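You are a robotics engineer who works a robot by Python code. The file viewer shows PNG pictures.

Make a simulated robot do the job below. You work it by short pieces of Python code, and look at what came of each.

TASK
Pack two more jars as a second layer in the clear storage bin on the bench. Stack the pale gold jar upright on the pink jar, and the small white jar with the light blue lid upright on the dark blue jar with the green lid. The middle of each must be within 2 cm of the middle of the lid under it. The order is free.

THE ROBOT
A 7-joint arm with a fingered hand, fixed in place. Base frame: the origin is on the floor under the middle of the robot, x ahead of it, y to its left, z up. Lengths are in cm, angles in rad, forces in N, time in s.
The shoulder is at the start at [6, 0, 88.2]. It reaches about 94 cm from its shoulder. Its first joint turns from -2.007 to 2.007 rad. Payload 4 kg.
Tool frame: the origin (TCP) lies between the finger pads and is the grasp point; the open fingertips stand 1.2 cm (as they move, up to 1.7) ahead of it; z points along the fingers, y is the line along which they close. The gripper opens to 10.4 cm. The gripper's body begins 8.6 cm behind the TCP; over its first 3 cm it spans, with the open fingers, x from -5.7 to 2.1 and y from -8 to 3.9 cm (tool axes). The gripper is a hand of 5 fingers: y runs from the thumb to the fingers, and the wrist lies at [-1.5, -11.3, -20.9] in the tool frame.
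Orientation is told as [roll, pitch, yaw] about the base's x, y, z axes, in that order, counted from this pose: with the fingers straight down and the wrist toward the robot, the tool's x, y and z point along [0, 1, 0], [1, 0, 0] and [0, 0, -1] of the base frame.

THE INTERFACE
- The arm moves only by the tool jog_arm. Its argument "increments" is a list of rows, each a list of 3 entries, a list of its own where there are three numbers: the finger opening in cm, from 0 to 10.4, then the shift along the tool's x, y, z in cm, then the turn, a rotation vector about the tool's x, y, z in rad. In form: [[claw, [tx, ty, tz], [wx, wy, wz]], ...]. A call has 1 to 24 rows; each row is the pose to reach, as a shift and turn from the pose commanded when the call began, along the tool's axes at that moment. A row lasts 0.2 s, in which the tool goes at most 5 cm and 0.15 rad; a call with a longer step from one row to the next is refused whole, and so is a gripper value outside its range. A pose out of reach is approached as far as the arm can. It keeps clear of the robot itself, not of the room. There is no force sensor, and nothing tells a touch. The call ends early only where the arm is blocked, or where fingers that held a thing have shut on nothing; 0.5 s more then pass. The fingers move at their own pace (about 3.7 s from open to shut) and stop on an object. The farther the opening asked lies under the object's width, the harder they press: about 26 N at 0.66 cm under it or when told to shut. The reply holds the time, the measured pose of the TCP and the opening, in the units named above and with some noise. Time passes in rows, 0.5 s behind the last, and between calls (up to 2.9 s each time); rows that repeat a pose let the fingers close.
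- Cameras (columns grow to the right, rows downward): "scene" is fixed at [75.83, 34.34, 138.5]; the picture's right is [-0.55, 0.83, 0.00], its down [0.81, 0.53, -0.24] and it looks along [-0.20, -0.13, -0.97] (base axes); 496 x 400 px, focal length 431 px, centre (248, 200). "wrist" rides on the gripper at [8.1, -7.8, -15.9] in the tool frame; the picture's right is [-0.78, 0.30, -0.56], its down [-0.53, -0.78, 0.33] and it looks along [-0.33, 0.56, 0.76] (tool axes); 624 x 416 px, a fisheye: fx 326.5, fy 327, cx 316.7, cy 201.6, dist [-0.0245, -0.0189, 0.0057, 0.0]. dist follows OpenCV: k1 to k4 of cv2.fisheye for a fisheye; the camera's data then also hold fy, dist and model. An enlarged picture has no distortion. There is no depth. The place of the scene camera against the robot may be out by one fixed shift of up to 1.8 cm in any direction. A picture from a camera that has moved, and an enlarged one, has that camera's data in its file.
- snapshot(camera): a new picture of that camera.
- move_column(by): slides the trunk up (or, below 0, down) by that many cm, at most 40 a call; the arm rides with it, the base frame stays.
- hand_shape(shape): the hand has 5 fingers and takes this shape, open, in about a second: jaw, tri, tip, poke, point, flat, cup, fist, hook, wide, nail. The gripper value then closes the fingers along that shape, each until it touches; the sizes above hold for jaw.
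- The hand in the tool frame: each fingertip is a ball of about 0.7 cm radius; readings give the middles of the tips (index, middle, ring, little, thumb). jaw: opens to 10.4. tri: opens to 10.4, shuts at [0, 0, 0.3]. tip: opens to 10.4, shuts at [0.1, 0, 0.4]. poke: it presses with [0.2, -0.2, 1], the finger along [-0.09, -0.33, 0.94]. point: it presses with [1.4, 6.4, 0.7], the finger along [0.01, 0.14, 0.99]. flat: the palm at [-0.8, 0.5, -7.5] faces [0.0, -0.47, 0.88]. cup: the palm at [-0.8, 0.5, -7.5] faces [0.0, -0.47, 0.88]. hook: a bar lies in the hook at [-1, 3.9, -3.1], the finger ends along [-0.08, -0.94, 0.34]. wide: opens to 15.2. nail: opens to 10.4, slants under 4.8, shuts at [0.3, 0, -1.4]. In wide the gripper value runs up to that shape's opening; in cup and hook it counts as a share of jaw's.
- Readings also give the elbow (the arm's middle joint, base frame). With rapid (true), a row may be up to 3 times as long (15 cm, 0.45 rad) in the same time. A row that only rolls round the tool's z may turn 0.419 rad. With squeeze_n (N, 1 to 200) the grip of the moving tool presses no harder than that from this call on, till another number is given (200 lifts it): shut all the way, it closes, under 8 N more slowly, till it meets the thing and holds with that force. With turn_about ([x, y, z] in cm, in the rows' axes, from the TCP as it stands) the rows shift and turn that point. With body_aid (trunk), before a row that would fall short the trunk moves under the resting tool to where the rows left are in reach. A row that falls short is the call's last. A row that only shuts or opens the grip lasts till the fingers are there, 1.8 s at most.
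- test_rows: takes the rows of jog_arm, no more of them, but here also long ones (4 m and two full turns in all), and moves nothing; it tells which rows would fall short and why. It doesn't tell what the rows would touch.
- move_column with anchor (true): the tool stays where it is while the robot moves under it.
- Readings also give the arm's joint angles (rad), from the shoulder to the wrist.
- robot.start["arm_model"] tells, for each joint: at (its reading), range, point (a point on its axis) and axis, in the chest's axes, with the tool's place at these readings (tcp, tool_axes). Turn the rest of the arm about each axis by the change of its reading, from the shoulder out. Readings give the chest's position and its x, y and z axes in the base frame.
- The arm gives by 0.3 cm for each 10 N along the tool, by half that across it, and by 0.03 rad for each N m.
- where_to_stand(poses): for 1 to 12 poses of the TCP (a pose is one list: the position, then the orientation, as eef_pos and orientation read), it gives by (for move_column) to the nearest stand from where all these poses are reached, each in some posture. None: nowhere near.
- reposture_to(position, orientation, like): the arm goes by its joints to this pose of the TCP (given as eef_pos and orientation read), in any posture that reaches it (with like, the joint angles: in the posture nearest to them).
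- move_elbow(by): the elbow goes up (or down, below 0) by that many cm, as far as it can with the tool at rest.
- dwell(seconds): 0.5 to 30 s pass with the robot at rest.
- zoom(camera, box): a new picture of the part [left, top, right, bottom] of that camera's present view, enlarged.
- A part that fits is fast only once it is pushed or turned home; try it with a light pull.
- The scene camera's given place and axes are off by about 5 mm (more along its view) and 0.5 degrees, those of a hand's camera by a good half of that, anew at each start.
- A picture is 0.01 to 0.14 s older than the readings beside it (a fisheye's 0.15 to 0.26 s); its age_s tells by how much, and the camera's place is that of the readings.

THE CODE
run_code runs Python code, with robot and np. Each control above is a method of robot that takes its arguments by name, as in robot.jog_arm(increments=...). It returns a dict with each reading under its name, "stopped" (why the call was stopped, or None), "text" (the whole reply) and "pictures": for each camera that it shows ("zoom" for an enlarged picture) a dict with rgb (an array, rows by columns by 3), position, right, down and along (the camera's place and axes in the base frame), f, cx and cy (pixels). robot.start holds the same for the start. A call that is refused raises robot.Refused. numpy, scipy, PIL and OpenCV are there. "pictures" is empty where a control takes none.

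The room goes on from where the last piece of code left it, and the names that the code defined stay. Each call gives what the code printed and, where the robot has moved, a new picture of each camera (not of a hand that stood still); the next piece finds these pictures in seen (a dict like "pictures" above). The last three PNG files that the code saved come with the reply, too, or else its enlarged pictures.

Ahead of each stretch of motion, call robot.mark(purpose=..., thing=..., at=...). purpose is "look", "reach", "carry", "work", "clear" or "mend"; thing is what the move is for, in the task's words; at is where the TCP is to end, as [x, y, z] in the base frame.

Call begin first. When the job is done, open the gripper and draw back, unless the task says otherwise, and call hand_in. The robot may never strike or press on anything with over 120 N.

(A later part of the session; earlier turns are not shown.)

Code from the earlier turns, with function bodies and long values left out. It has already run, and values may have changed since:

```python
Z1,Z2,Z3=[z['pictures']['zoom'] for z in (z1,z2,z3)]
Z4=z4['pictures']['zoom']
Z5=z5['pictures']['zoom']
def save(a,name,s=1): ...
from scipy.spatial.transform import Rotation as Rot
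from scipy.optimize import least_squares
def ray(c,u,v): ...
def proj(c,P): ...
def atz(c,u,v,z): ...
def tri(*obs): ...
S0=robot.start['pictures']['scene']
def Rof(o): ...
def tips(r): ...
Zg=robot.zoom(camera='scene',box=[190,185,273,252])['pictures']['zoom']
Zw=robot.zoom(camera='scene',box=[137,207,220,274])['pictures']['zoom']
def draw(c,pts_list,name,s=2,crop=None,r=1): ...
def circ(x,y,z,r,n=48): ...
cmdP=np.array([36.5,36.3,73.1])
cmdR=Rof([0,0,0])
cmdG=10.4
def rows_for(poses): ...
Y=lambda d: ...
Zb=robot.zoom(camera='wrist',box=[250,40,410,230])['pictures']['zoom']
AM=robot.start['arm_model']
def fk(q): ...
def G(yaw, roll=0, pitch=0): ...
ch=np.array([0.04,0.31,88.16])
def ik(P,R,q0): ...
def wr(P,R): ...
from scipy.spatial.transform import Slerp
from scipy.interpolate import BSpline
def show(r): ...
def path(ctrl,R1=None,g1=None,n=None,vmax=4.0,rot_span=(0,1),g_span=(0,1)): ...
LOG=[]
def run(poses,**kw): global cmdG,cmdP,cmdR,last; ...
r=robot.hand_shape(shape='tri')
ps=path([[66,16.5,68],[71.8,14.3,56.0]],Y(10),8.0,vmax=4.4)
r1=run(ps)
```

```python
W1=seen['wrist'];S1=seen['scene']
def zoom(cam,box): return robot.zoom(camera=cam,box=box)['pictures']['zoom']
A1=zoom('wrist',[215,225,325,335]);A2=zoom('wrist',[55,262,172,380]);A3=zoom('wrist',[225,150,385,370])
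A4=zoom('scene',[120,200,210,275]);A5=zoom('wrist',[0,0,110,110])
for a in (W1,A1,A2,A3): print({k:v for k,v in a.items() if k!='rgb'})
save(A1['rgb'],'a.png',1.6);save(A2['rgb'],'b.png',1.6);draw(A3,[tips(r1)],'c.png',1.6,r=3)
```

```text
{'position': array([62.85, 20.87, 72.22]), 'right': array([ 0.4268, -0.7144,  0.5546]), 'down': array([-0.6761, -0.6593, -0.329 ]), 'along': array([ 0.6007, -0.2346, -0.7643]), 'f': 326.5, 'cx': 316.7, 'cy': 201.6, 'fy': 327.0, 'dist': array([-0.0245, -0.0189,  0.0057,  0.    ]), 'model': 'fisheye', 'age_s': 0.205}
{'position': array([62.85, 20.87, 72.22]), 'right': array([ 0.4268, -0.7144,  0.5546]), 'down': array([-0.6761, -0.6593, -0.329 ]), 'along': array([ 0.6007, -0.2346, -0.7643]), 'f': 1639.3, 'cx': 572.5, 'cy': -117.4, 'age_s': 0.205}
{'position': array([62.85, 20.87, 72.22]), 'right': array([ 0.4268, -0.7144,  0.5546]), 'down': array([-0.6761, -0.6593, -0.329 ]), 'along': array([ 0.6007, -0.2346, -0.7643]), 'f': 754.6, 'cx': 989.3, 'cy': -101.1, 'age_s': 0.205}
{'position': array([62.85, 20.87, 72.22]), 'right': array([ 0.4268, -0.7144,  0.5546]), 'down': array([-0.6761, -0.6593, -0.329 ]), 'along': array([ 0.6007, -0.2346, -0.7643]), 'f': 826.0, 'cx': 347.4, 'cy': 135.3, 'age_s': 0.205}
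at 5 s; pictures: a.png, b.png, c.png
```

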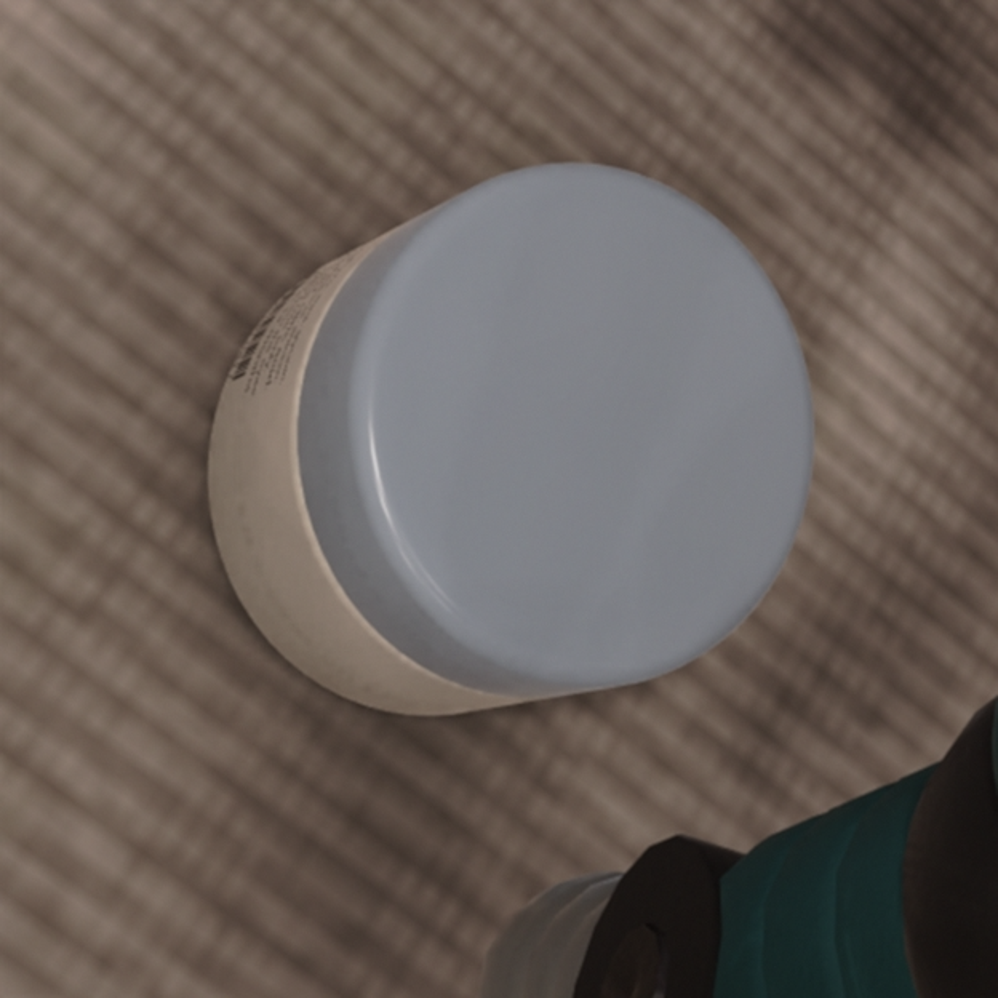

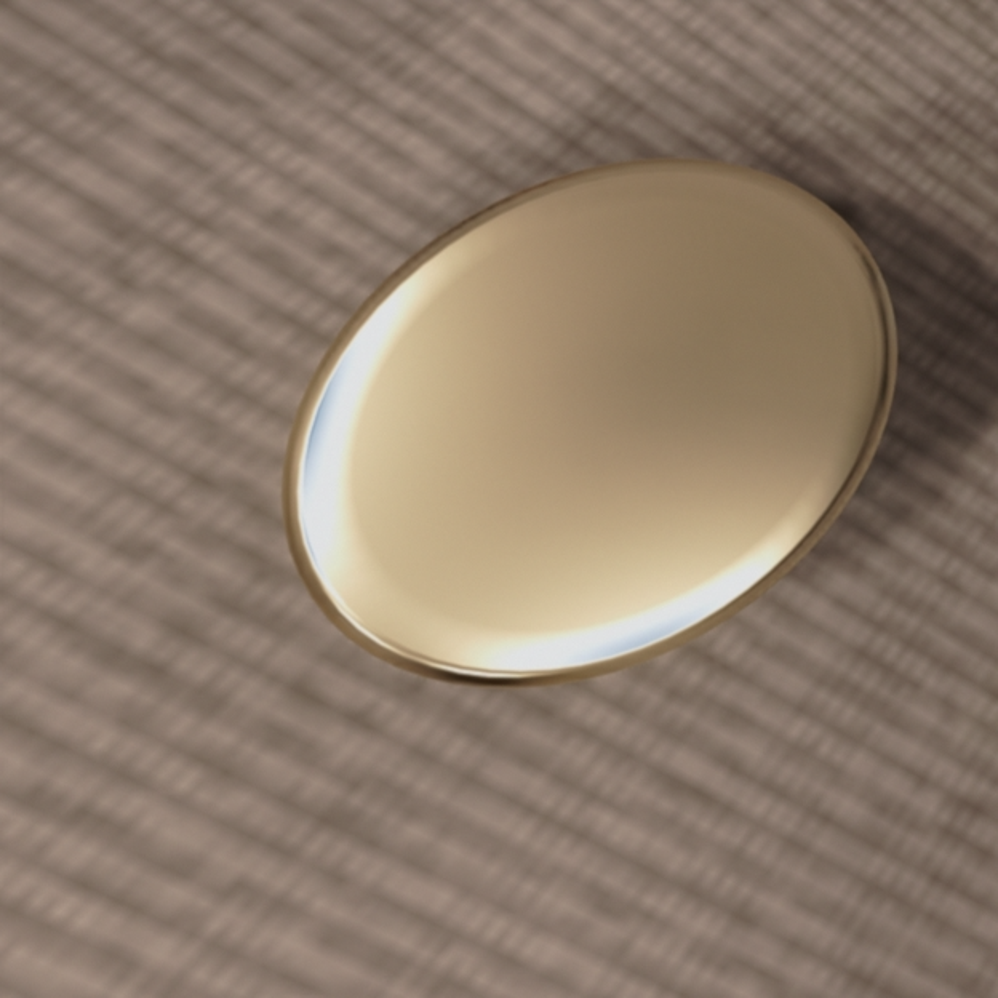

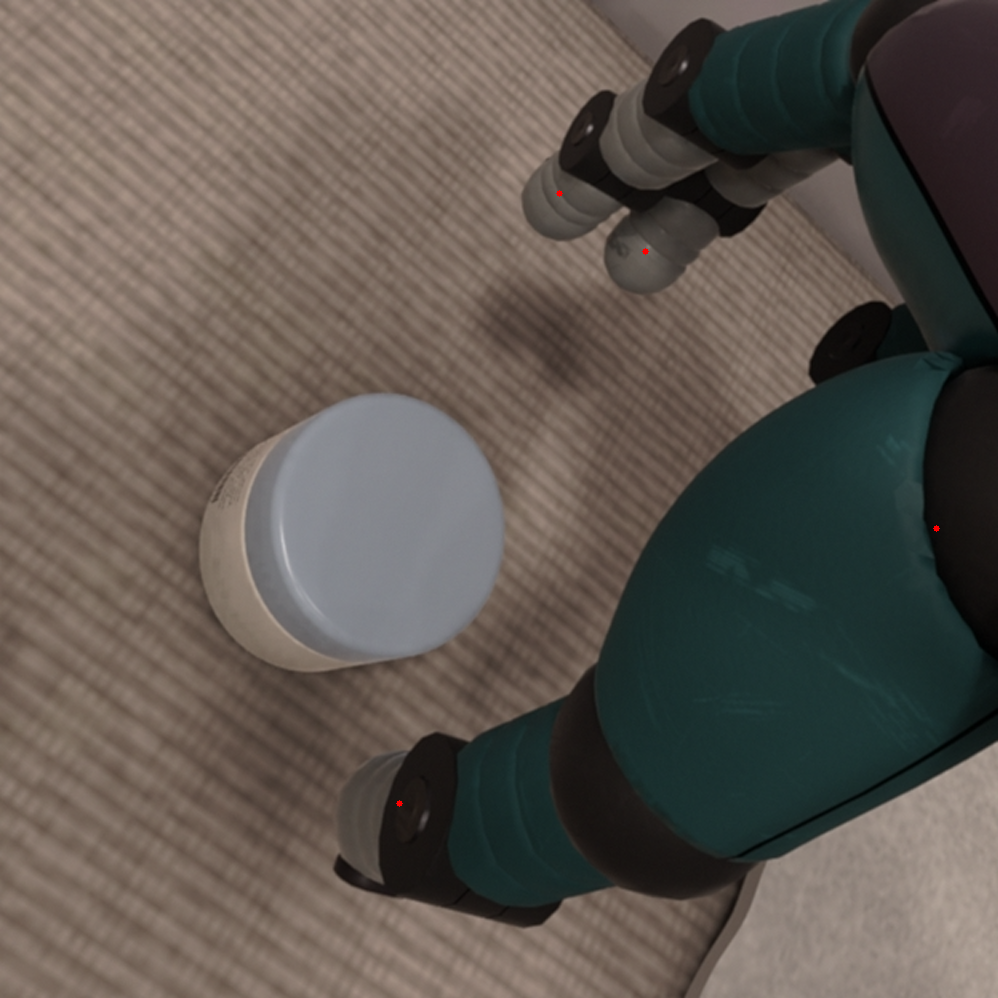

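```python
Zt=zoom('scene',[262,282,350,353])
save(Zt['rgb'],'a.png',2.5);save(A5['rgb'],'b.png',1.6);draw(A4,[tips(r1)],'c.png',2,r=3)
```

```text
at 5 s; pictures: a.png, b.png, c.png
```

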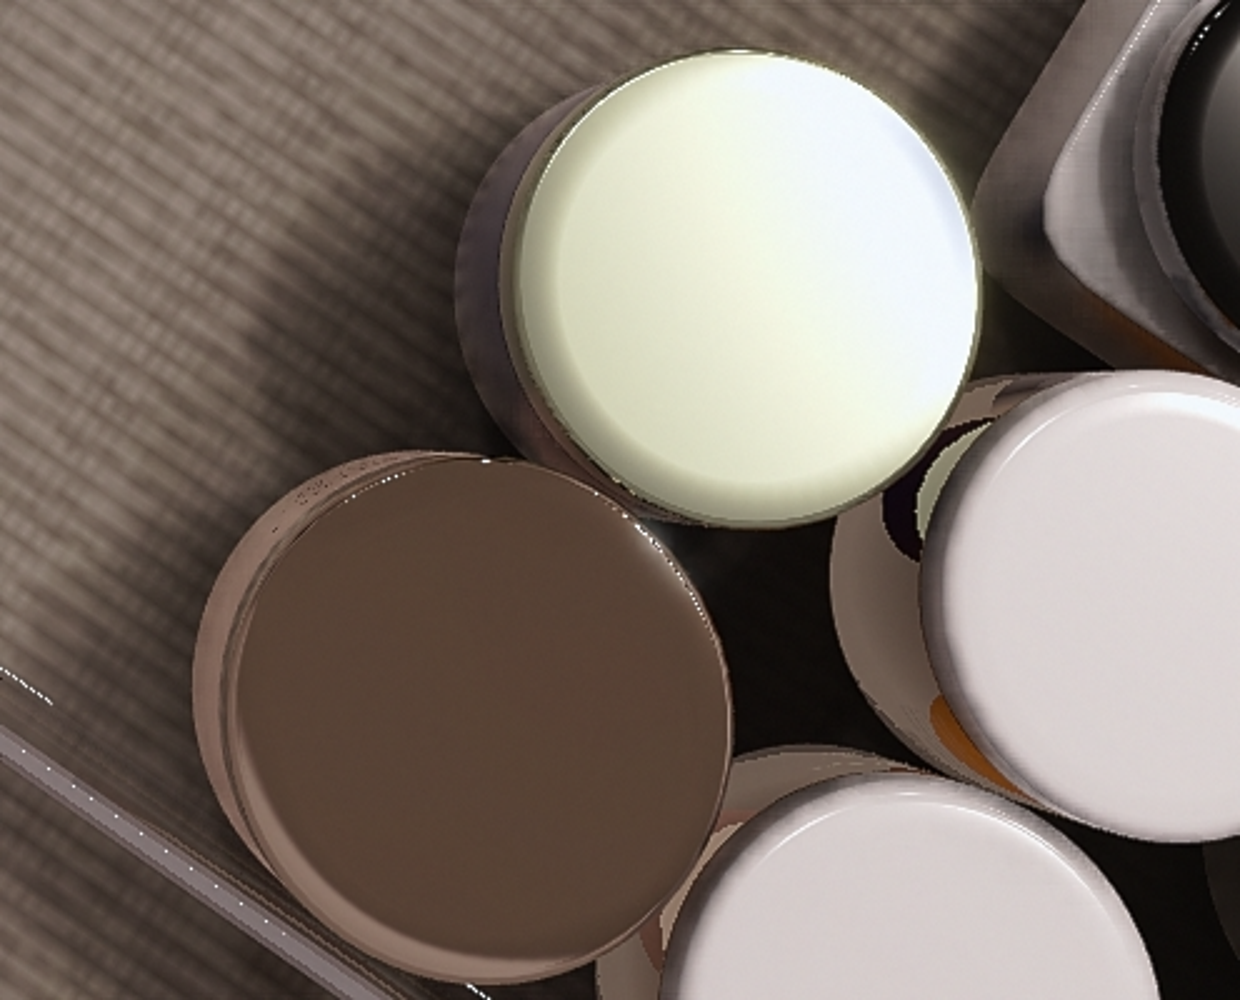

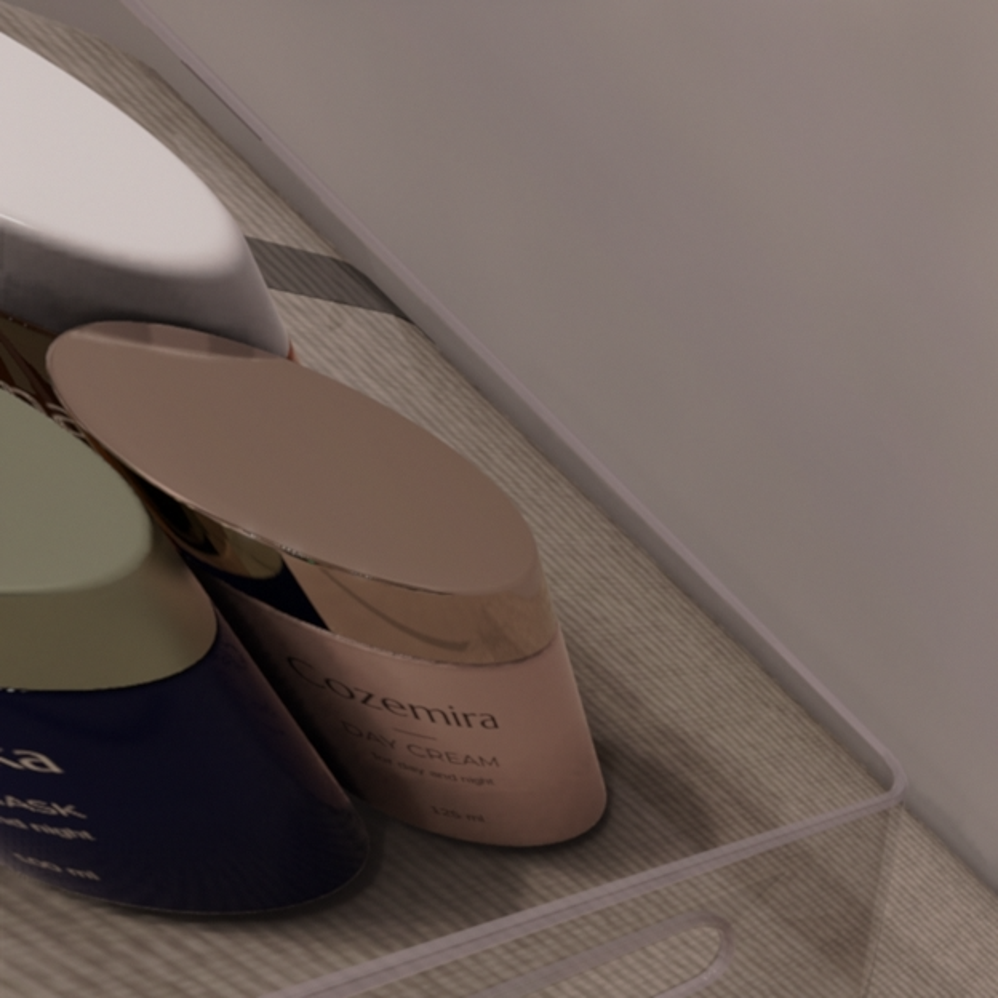

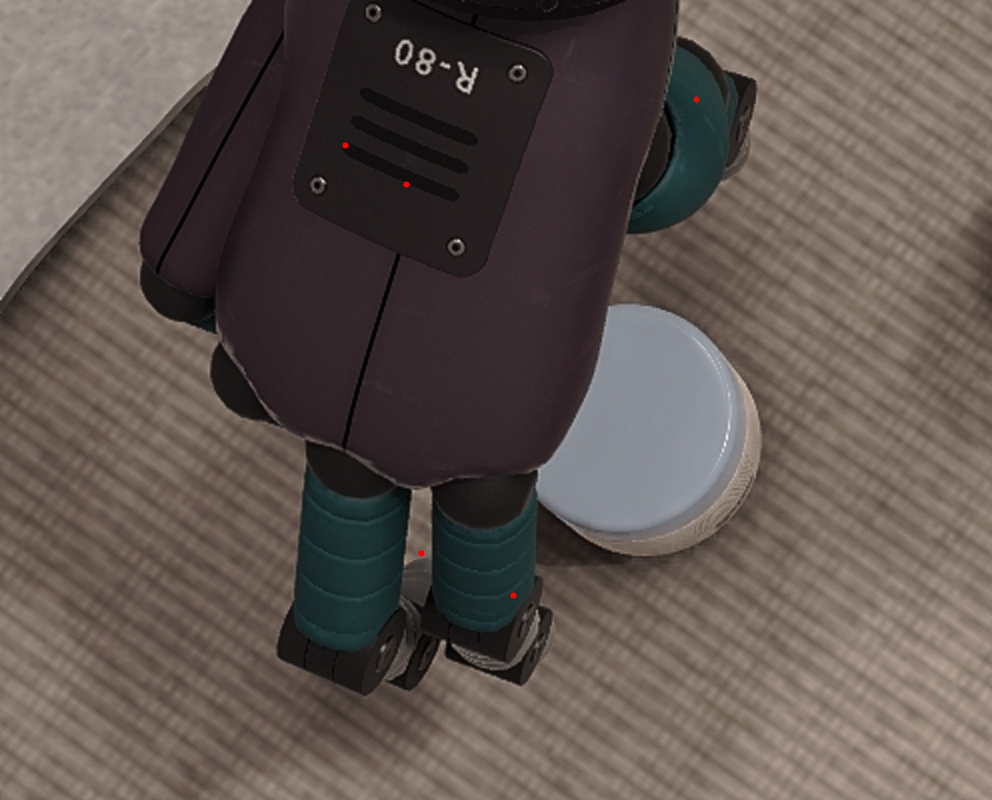

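```python
def PT(l,s,off=(0,0)): return np.array(l,float)/s+np.array(off)
OBS=[ # (view id, cam, jar, ring, pts)
('w1',A1,'w','top',PT([(500,176),(572,162),(650,177),(720,226),(780,310),(814,430),(797,540),(745,620),(680,668)],1.6)),
('w1',A1,'w','seam',PT([(345,280),(312,350),(298,430),(310,520),(350,605),(420,668),(490,693)],1.6)),
('w1',A1,'w','bot',PT([(260,322),(225,385),(208,480),(225,570),(280,655),(350,702),(420,715)],1.6)),
('s',Zw,'w','top',PT([(485,195),(380,215),(290,272),(235,360),(216,455),(235,555),(290,640),(600,225)],4,(120,80))),
('s',Zw,'w','seam',PT([(748,460),(725,570),(660,665),(570,712),(490,722)],4,(120,80))),
('s',Zw,'w','bot',PT([(784,500),(760,610),(690,700),(610,745),(525,757),(440,742),(765,400)],4,(120,80))),
('w1',A2,'g','top',PT([(665,158),(780,178),(860,240),(897,360),(870,465),(790,572),(670,652),(510,686),(400,668),(315,595),(283,490),(310,385),(400,265),(530,187)],1.6)),
('s',Zg,'g','top',PT([(515,165),(380,195),(270,275),(215,370),(196,480),(215,590),(650,195),(760,285),(815,385)],4,(120,80))),
('s',Zg,'g','bot',PT([(270,735),(340,820),(430,872),(530,889),(640,868),(740,805),(815,695)],4,(120,80))),
('w0',Zb,'g','bot',PT([(567,960),(580,1000),(610,1032),(645,1043),(685,1035)],1.8)),
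('w0',Z5,'b','top',PT([(495,574),(440,588),(410,620),(403,655),(420,725),(470,795),(540,845),(620,867),(680,848),(712,790),(700,720),(650,648),(570,592)],1.6)),
('w0',Z5,'p','top',PT([(610,389),(565,404),(540,450),(548,510),(600,595),(680,655),(760,677),(810,660),(830,605),(810,530),(750,452),(680,405)],1.6)),
('s',Zt,'b','top',PT([(740,47),(630,78),(550,160),(516,280),(545,400),(630,492),(755,528),(880,492),(955,400),(982,290),(940,160),(850,78)],2.5)),
('s',Zt,'p','top',PT([(487,459),(600,490),(690,580),(733,710),(700,850),(620,935),(490,972),(360,935),(270,840),(232,700),(265,580),(360,492)],2.5)),
('w1',A5,'p','top',PT([(120,321),(65,332),(47,365),(75,420),(150,485),(250,535),(370,578),(470,594),(520,585),(538,550),(505,490),(420,425),(300,365),(200,332)],1.6)),
('w1',A5,'b','top',PT([(0,388),(70,432),(130,487),(152,535),(130,572),(70,590),(0,593)],1.6)),
]
JX={'w':[71.7,14.3],'g':[62,21.3],'b':[67.5,43.9],'p':[74,43.9]}
RZ={('w','top'):[49.5,2.25],('w','seam'):[48.5,2.25],('w','bot'):[46.3,2.25],('g','top'):[51,2.7],('g','bot'):[46.3,2.7],('b','top'):[55.5,3.1],('p','top'):[55.5,3.3]}
def adj(c,d):
    Rm=Rot.from_rotvec(d[3:]).as_matrix();e=dict(c)
    e['position']=np.array(c['position'])+d[:3]
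    for k in('right','down','along'): e[k]=Rm@np.array(c[k])
    return e
def bundle(OBS,verbose=True):
    views=sorted({o[0] for o in OBS});js=list(JX);rs=list(RZ)
    x0=np.r_[np.zeros(6*len(views)+6),np.ravel([JX[j] for j in js]),np.ravel([RZ[k] for k in rs])]
    def un(x):
        V={v:x[6*i:6*i+6] for i,v in enumerate(views)};n=6*len(views);M=x[n:n+6];n+=6
        J={j:x[n+2*i:n+2*i+2] for i,j in enumerate(js)};n+=2*len(js)
        return V,M,J,{k:x[n+2*i:n+2*i+2] for i,k in enumerate(rs)}
    def cam(v,c,V,M):
        d=V.get(v,np.zeros(6)).copy()
        if v!='s':
            B=np.array([c['right'],c['down'],c['along']]).T;d=d+np.r_[B@M[:3],B@M[3:]]
        return adj(c,d)
    def f(x):
        V,M,J,Q=un(x);res=[]
        for v,c,j,k,pts in OBS:
            e=cam(v,c,V,M);z,rr=Q[(j,k)]
            for u,w in pts:
                P=atz(e,u,w,z);res.append((np.linalg.norm(P[:2]-J[j])-rr)/0.05)
        n=len(res)
        for v in views:
            res+=list(V[v]/(np.array([1,1,1.2,.008,.008,.008]) if v=='s' else np.array([.05,.05,.05,.002,.002,.002])))
        res+=list(M/np.array([.15,.15,.25,.004,.004,.004]))
        res+=[(Q[('w','bot')][0]-Q[('g','bot')][0])/0.15,(Q[('w','top')][1]-Q[('w','seam')][1]+0.03)/0.03,(Q[('w','bot')][1]-Q[('w','seam')][1])/0.08,(Q[('g','top')][1]-Q[('g','bot')][1])/0.08]
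        return np.array(res)
    s=least_squares(f,x0);V,M,J,Q=un(s.x);sd=un(np.sqrt(np.diag(np.linalg.inv(s.jac.T@s.jac))))
    if verbose:
        print('rms',np.sqrt(np.mean(s.fun**2)))
        for v in V:print(v,V[v].round(3))
        print('mount',M.round(3))
        for j in J:print(j,J[j].round(2),sd[2][j].round(2))
        for k in Q:print(k,Q[k].round(2),sd[3][k].round(2))
    return (lambda v,c:cam(v,c,V,M)),J,Q
CAM,J,Q=bundle(OBS)
print('rim corner',tri((CAM('w1',A5),900/1.6,785/1.6),(CAM('w0',Zb),735/1.8,335/1.8),(CAM('s',S0),548/2.4,738/2.4)))
```

```text
rms 0.5990351716665637
s [-1.139 -0.849  0.378  0.003 -0.003  0.005]
w0 [ 0.01  -0.01   0.026  0.    -0.001 -0.001]
w1 [-0.007  0.013 -0.027 -0.001  0.001 -0.   ]
mount [-0.011 -0.049  0.06  -0.001  0.002  0.002]
w [71.69 14.16] [0.21 0.18]
g [62.19 21.2 ] [0.2  0.17]
b [67.15 43.51] [0.2  0.16]
p [73.66 43.47] [0.2  0.16]
('w', 'top') [51.82  2.2 ] [0.24 0.02]
('w', 'seam') [50.72  2.22] [0.26 0.03]
('w', 'bot') [48.56  2.22] [0.26 0.03]
('g', 'top') [53.63  2.68] [0.31 0.03]
('g', 'bot') [48.57  2.72] [0.25 0.03]
('b', 'top') [56.49  3.07] [0.23 0.01]
('p', 'top') [56.5   3.24] [0.23 0.01]
rim corner (array([76.79, 30.67, 59.2 ]), [0.0, 0.05, 0.05])
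at 5 s; pictures: none, as the robot has not moved
```

```python
RZ[('b','bot')]=[48.8,3.1];RZ[('p','bot')]=[48.8,3.2]
OBS+=[('w0',Zb,'b','bot',PT([(36,430),(50,470),(85,512),(125,533),(165,538),(200,525)],1.8)),
('w1',A5,'b','bot',PT([(368,845),(350,882),(300,908),(220,916),(120,905)],1.6)),
('s',Zt,'b','bot',PT([(455,290),(470,200),(520,130),(475,395)],2.5)),
('w1',A5,'p','bot',PT([(607,800),(590,832),(540,847),(470,842),(400,820)],1.6)),
('s',Zt,'p','bot',PT([(192,690),(215,575),(280,495),(370,455),(215,780)],2.5))]
CAM,J,Q=bundle(OBS)
```

```text
rms 0.6274971837536328
s [-0.727 -1.062  0.383  0.006  0.002  0.005]
w0 [ 0.01  -0.014  0.029  0.001 -0.001 -0.001]
w1 [-0.008  0.017 -0.029 -0.001  0.001 -0.   ]
mount [-0.017 -0.05   0.05  -0.     0.001  0.003]
w [71.68 14.2 ] [0.21 0.18]
g [62.18 21.24] [0.2  0.17]
b [67.14 43.53] [0.2  0.16]
p [73.67 43.49] [0.2  0.16]
('w', 'top') [51.82  2.2 ] [0.24 0.02]
('w', 'seam') [50.73  2.22] [0.26 0.03]
('w', 'bot') [48.56  2.22] [0.26 0.03]
('g', 'top') [53.65  2.68] [0.31 0.03]
('g', 'bot') [48.55  2.7 ] [0.25 0.02]
('b', 'top') [56.54  3.07] [0.23 0.01]
('p', 'top') [56.54  3.24] [0.23 0.01]
('b', 'bot') [48.77  3.04] [0.24 0.03]
('p', 'bot') [48.8   3.23] [0.24 0.03]
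at 5 s; pictures: none, as the robot has not moved
```

```python
gw=np.array([71.68,14.24,50.55])
robot.mark(purpose='reach',thing='small white jar with the light blue lid',at=gw.tolist())
ps=path([gw],None,6.0,n=6)
ps+=[(3.4,gw,cmdR)]*2
r2=run(ps,squeeze_n=12)
B1=zoom('wrist',[240,190,390,340])
draw(B1,[tips(r2),circ(*J['w'],*Q[('w','top')]),circ(*J['w'],*Q[('w','bot')])],'a.png',1.6,r=2)
```

```text
{'stopped': None, 't': 8.3, 'eef_pos': [71.67, 14.18, 50.59], 'orientation': [0.002, 0.004, 0.17], 'opening': 3.63, 'fingertips': [[0.87, 2.65, 0.4], [-0.89, 2.63, 0.45], [-2.52, -0.76, -6.43], [-3.59, -0.74, -6.88], [0.02, -2.63, 0.23]], 'joint angles': [-0.04, 1.288, 0.264, 1.18, 1.744, -0.169, -1.941], 'elbow': [39.49, 1.52, 97.83], 'chest position': [0.19, 0.1, 88.29]}
err [-0.01 -0.06  0.04] [ 0.001  0.004 -0.005]
at 8 s; pictures: scene, wrist, a.png
```

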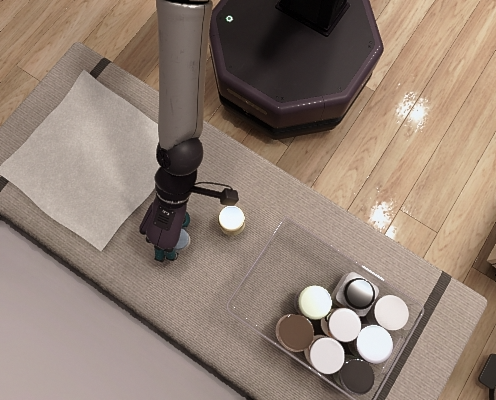

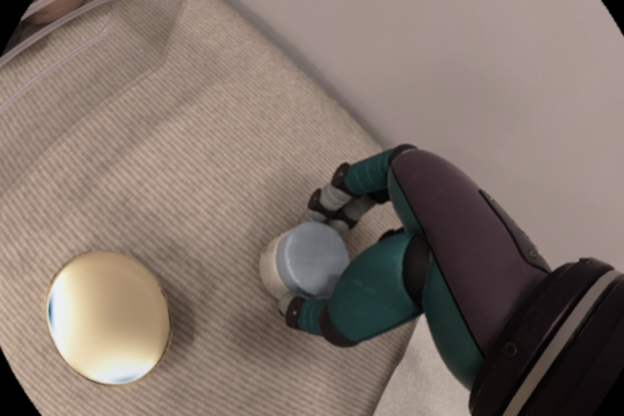

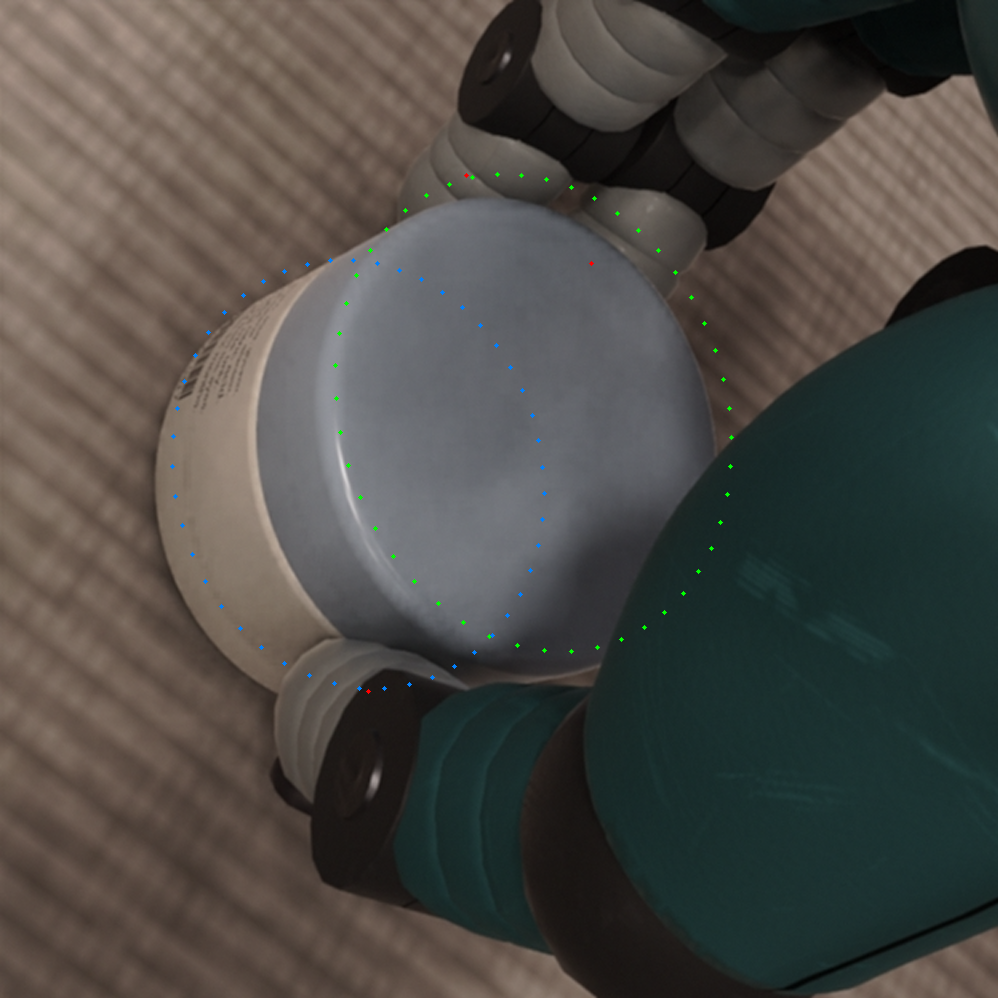

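```python
s=robot.snapshot(camera='wrist');print(s.keys());print(s['text'])
B2=zoom('wrist',[35,240,185,395])
B3=zoom('scene',[130,205,213,272])
draw(CAM('s',B3),[tips(r2),circ(*J['w'],*Q[('w','top')]),circ(*J['w'],*Q[('w','bot')])],'a.png',2.4,r=2)
draw(CAM('w2',B2),[circ(*J['g'],*Q[('g','top')])],'b.png',1.6,r=2)
draw(CAM('w2',B1),[tips(r2),circ(*J['w'],*Q[('w','top')]),circ(*J['w'],*Q[('w','bot')])],'c.png',1.6,r=2)
print(robot.test_rows(increments=[[3.4,[0,0,0],[0,0,0]]])['text'])
```

```text
dict_keys(['stopped', 'text', 'taken', 'pictures'])
taken
every row is in reach
fingertips at the last pose, as now bent (base frame): [[74.1, 15.5, 50.2], [74.4, 13.7, 50.2], [71.5, 11.6, 57.1], [71.7, 10.5, 57.5], [69.2, 13.7, 50.4]]
at 8 s; pictures: scene, wrist, a.png, b.png, c.png
```

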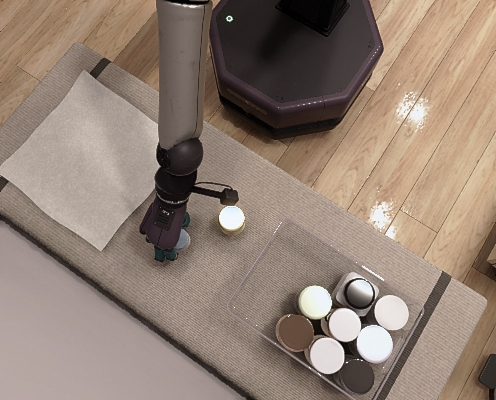

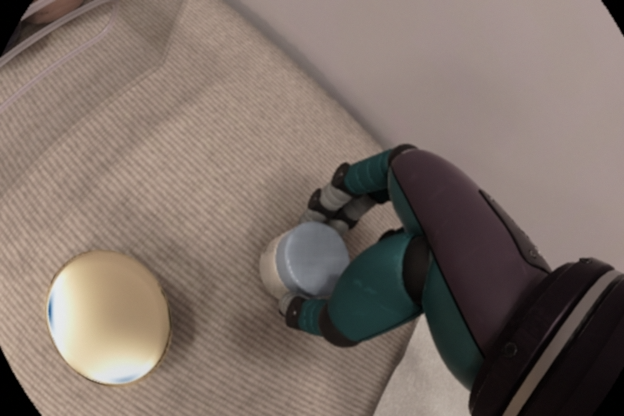

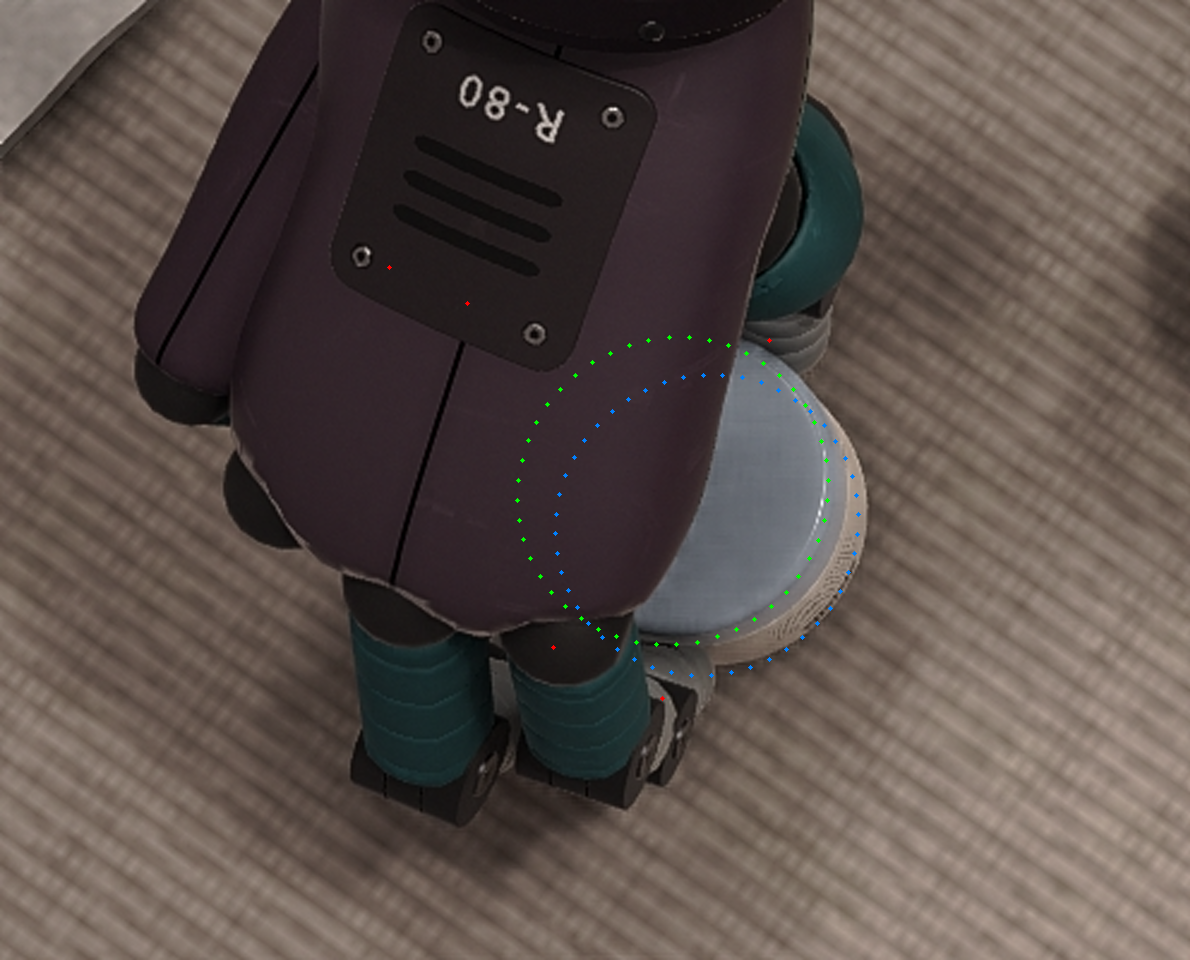

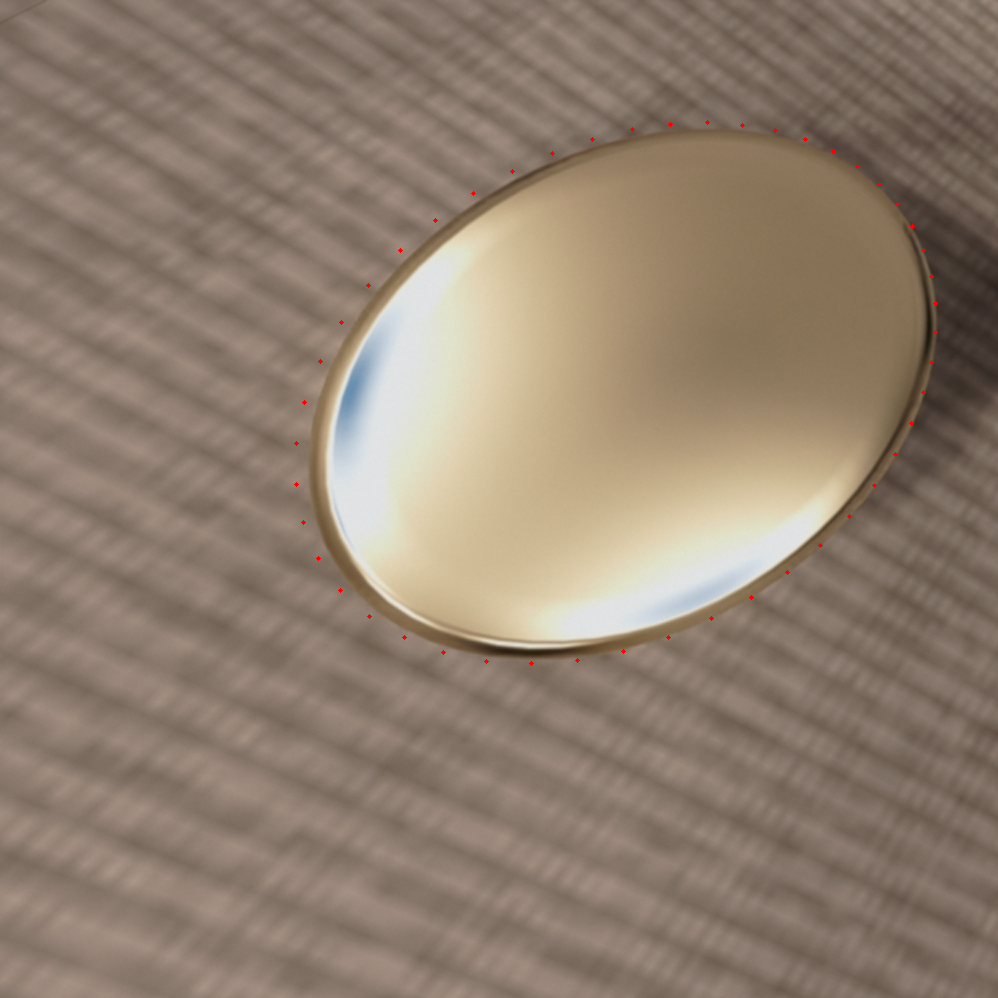

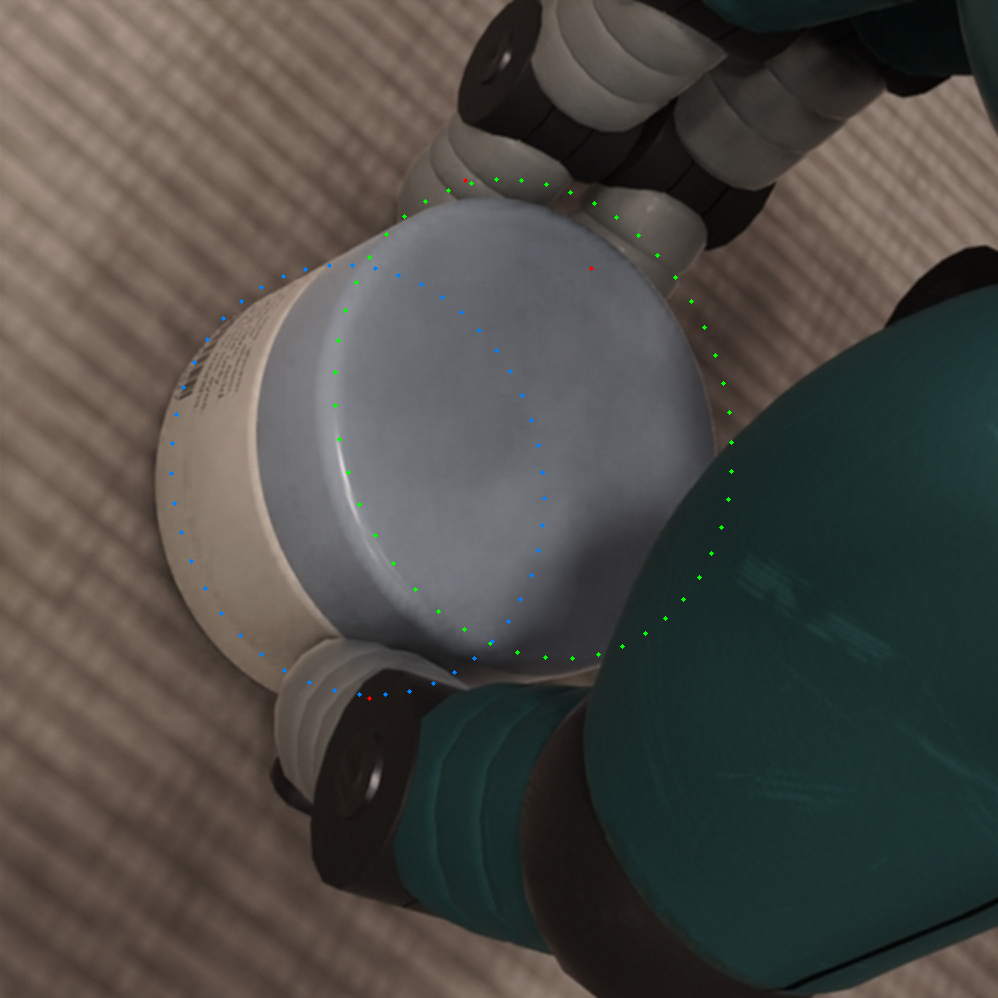

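```python
OBS+=[('w2',B2,'g','top',PT([(715,128),(820,148),(895,205),(937,320),(910,430),(830,533),(700,620),(535,658),(420,637),(340,570),(310,470),(335,350),(430,232),(560,157)],1.6))]
CAM,J,Q=bundle(OBS)
tw=np.r_[J['b']+0.2*np.array([np.cos(.436),np.sin(.436)]),60.8]
robot.mark(purpose='carry',thing='small white jar with the light blue lid',at=[tw[0],tw[1],58.8])
cmdG=2.4
ps=path([[71.68,14.4,65],[tw[0],tw[1],67],tw],Y(25),2.4,vmax=3.8,rot_span=(0.1,0.9))
print(np.array([p[1] for p in ps]).round(1))
t=robot.test_rows(increments=rows_for(ps))['text'];print(t)
if t.startswith('every'):
    r3=run(ps,squeeze_n=12)
    C1=zoom('wrist',[240,190,390,340]);C2=zoom('wrist',[190,130,400,350])
    save(C1['rgb'],'a.png',1.6)
    draw(CAM('w3',C2),[tips(r3),circ(*J['b'],*Q[('b','top')]),circ(*J['p'],*Q[('p','top')])],'b.png',1.6,r=2)
```

```text
rms 0.6099578926190589
s [-0.726 -1.033  0.363  0.005  0.002  0.005]
w0 [ 0.007 -0.012  0.029  0.001 -0.001 -0.001]
w1 [-0.001  0.008 -0.056 -0.001  0.001  0.   ]
w2 [-0.005  0.007  0.026  0.     0.    -0.   ]
mount [-0.014 -0.045  0.049 -0.     0.001  0.003]
w [71.68 14.18] [0.2  0.17]
g [62.18 21.22] [0.19 0.16]
b [67.15 43.52] [0.19 0.16]
p [73.68 43.48] [0.19 0.16]
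('w', 'top') [51.79  2.2 ] [0.24 0.02]
('w', 'seam') [50.7   2.22] [0.26 0.03]
('w', 'bot') [48.54  2.23] [0.26 0.03]
('g', 'top') [53.44  2.7 ] [0.27 0.03]
('g', 'bot') [48.52  2.71] [0.24 0.02]
('b', 'top') [56.5   3.07] [0.23 0.01]
('p', 'top') [56.5   3.24] [0.23 0.01]
('b', 'bot') [48.73  3.04] [0.24 0.03]
('p', 'bot') [48.76  3.23] [0.24 0.03]
[[71.7 14.2 51. ]
 [71.7 14.3 52.1]
 [71.6 14.5 54. ]
 [71.6 15.  56.3]
 [71.4 16.1 58.9]
 [71.1 17.9 61.5]
 [70.8 20.6 63.7]
 [70.3 23.9 65.1]
 [69.7 27.4 65.8]
 [69.2 31.  66.1]
 [68.7 34.4 66.1]
 [68.2 37.6 65.8]
 [67.8 40.3 65.1]
 [67.5 42.3 63.9]
 [67.4 43.3 62.4]
 [67.3 43.6 61.2]
 [67.3 43.6 60.8]]
every row is in reach
fingertips at the last pose, as now bent (base frame): [[69.4, 45.4, 60.5], [70.1, 43.8, 60.5], [67.8, 40.9, 67.3], [68.3, 40.0, 67.8], [65.0, 42.4, 60.6]]
{'stopped': None, 't': 12.1, 'eef_pos': [67.54, 43.57, 60.98], 'orientation': [-0.004, 0.003, 0.433], 'opening': 3.74, 'fingertips': [[0.78, 2.68, 0.38], [-0.93, 2.65, 0.29], [-2.56, -0.51, -6.55], [-3.64, -0.6, -7.04], [0.02, -2.63, 0.23]], 'joint angles': [-0.377, 1.332, 0.654, 0.831, 1.953, -0.613, -2.363], 'elbow': [37.97, 12.44, 96.6], 'chest position': [0.2, 0.17, 88.28]}
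err [ 0.21 -0.03  0.18] [-0.005  0.001 -0.003]
at 12 s; pictures: scene, wrist, a.png, b.png
```

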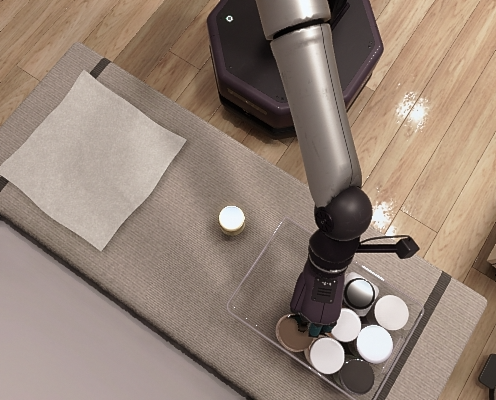

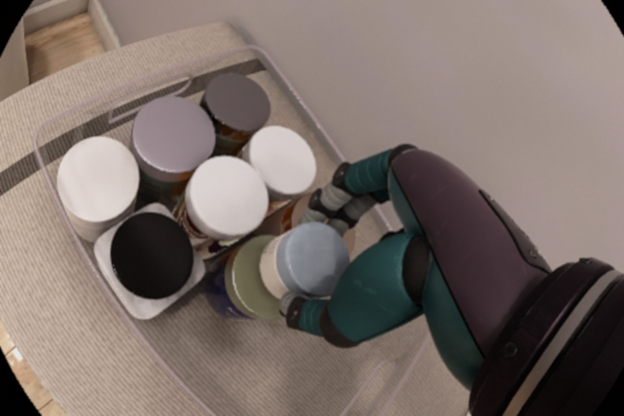

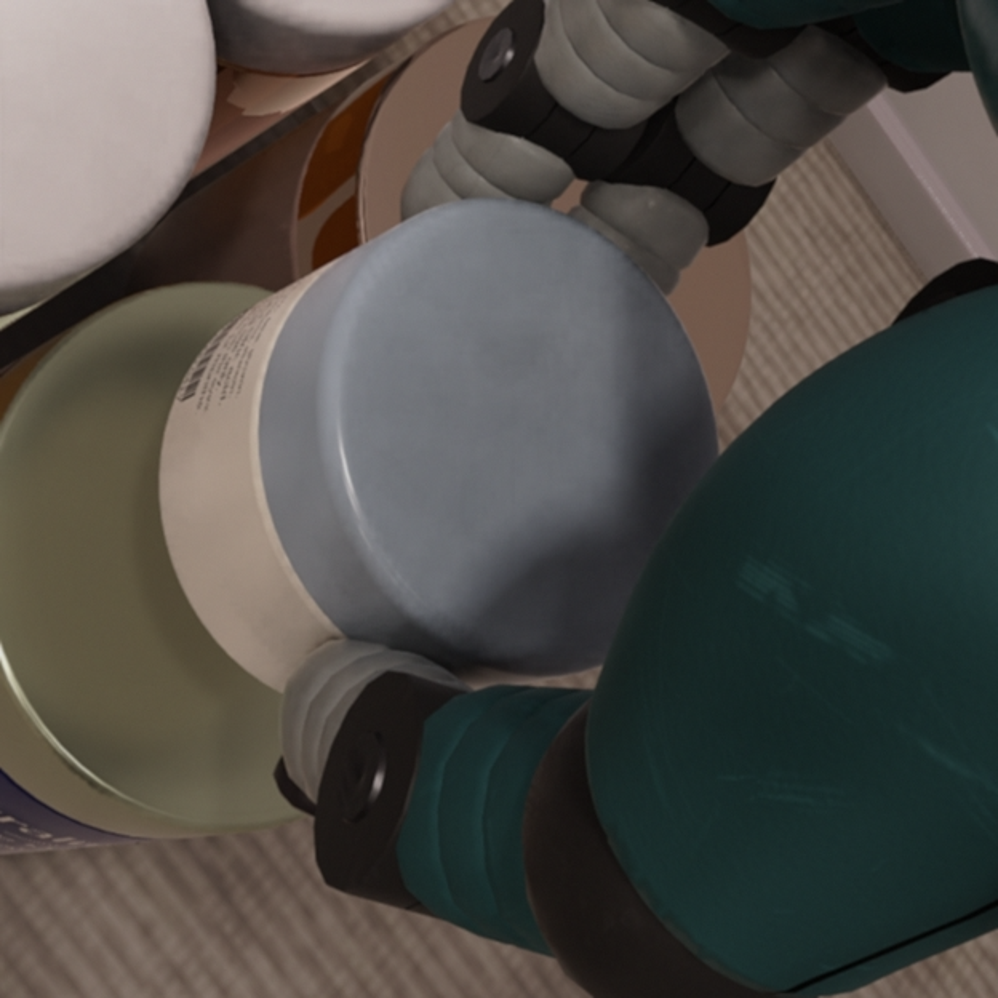

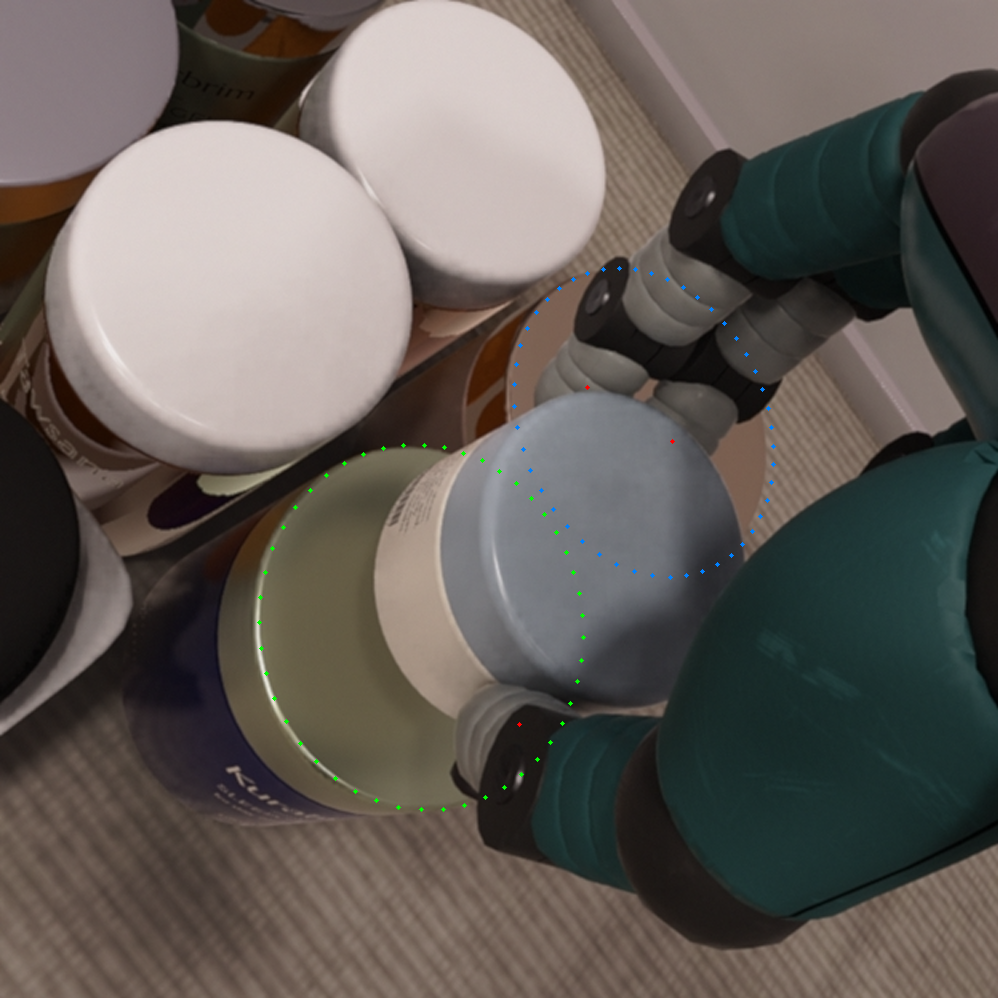

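```python
W3=seen['wrist'];C3=zoom('wrist',[200,20,420,240])
tw2=np.array([67.2,43.62,58.62])
robot.mark(purpose='carry',thing='small white jar with the light blue lid',at=tw2.tolist())
r4=run(path([tw2],n=5))
D1=zoom('wrist',[240,190,390,340]);D2=zoom('wrist',[190,130,400,350])
save(D1['rgb'],'a.png',1.6)
draw(CAM('w4',D2),[tips(r4),circ(*J['b'],*Q[('b','top')]),circ(*J['b'],56.75,2.22)],'b.png',1.6,r=2)
```

```text
{'stopped': None, 't': 13.8, 'eef_pos': [67.23, 43.57, 58.95], 'orientation': [-0.002, 0.001, 0.433], 'opening': 3.76, 'fingertips': [[0.93, 2.62, 0.45], [-0.93, 2.65, 0.29], [-2.56, -0.51, -6.55], [-3.64, -0.6, -7.04], [0.02, -2.63, 0.23]], 'joint angles': [-0.384, 1.363, 0.635, 0.831, 1.925, -0.579, -2.325], 'elbow': [37.63, 12.83, 95.67], 'chest position': [0.17, 0.16, 88.29]}
err [ 0.03 -0.05  0.33] [-0.002  0.    -0.003]
at 14 s; pictures: scene, wrist, a.png, b.png
```

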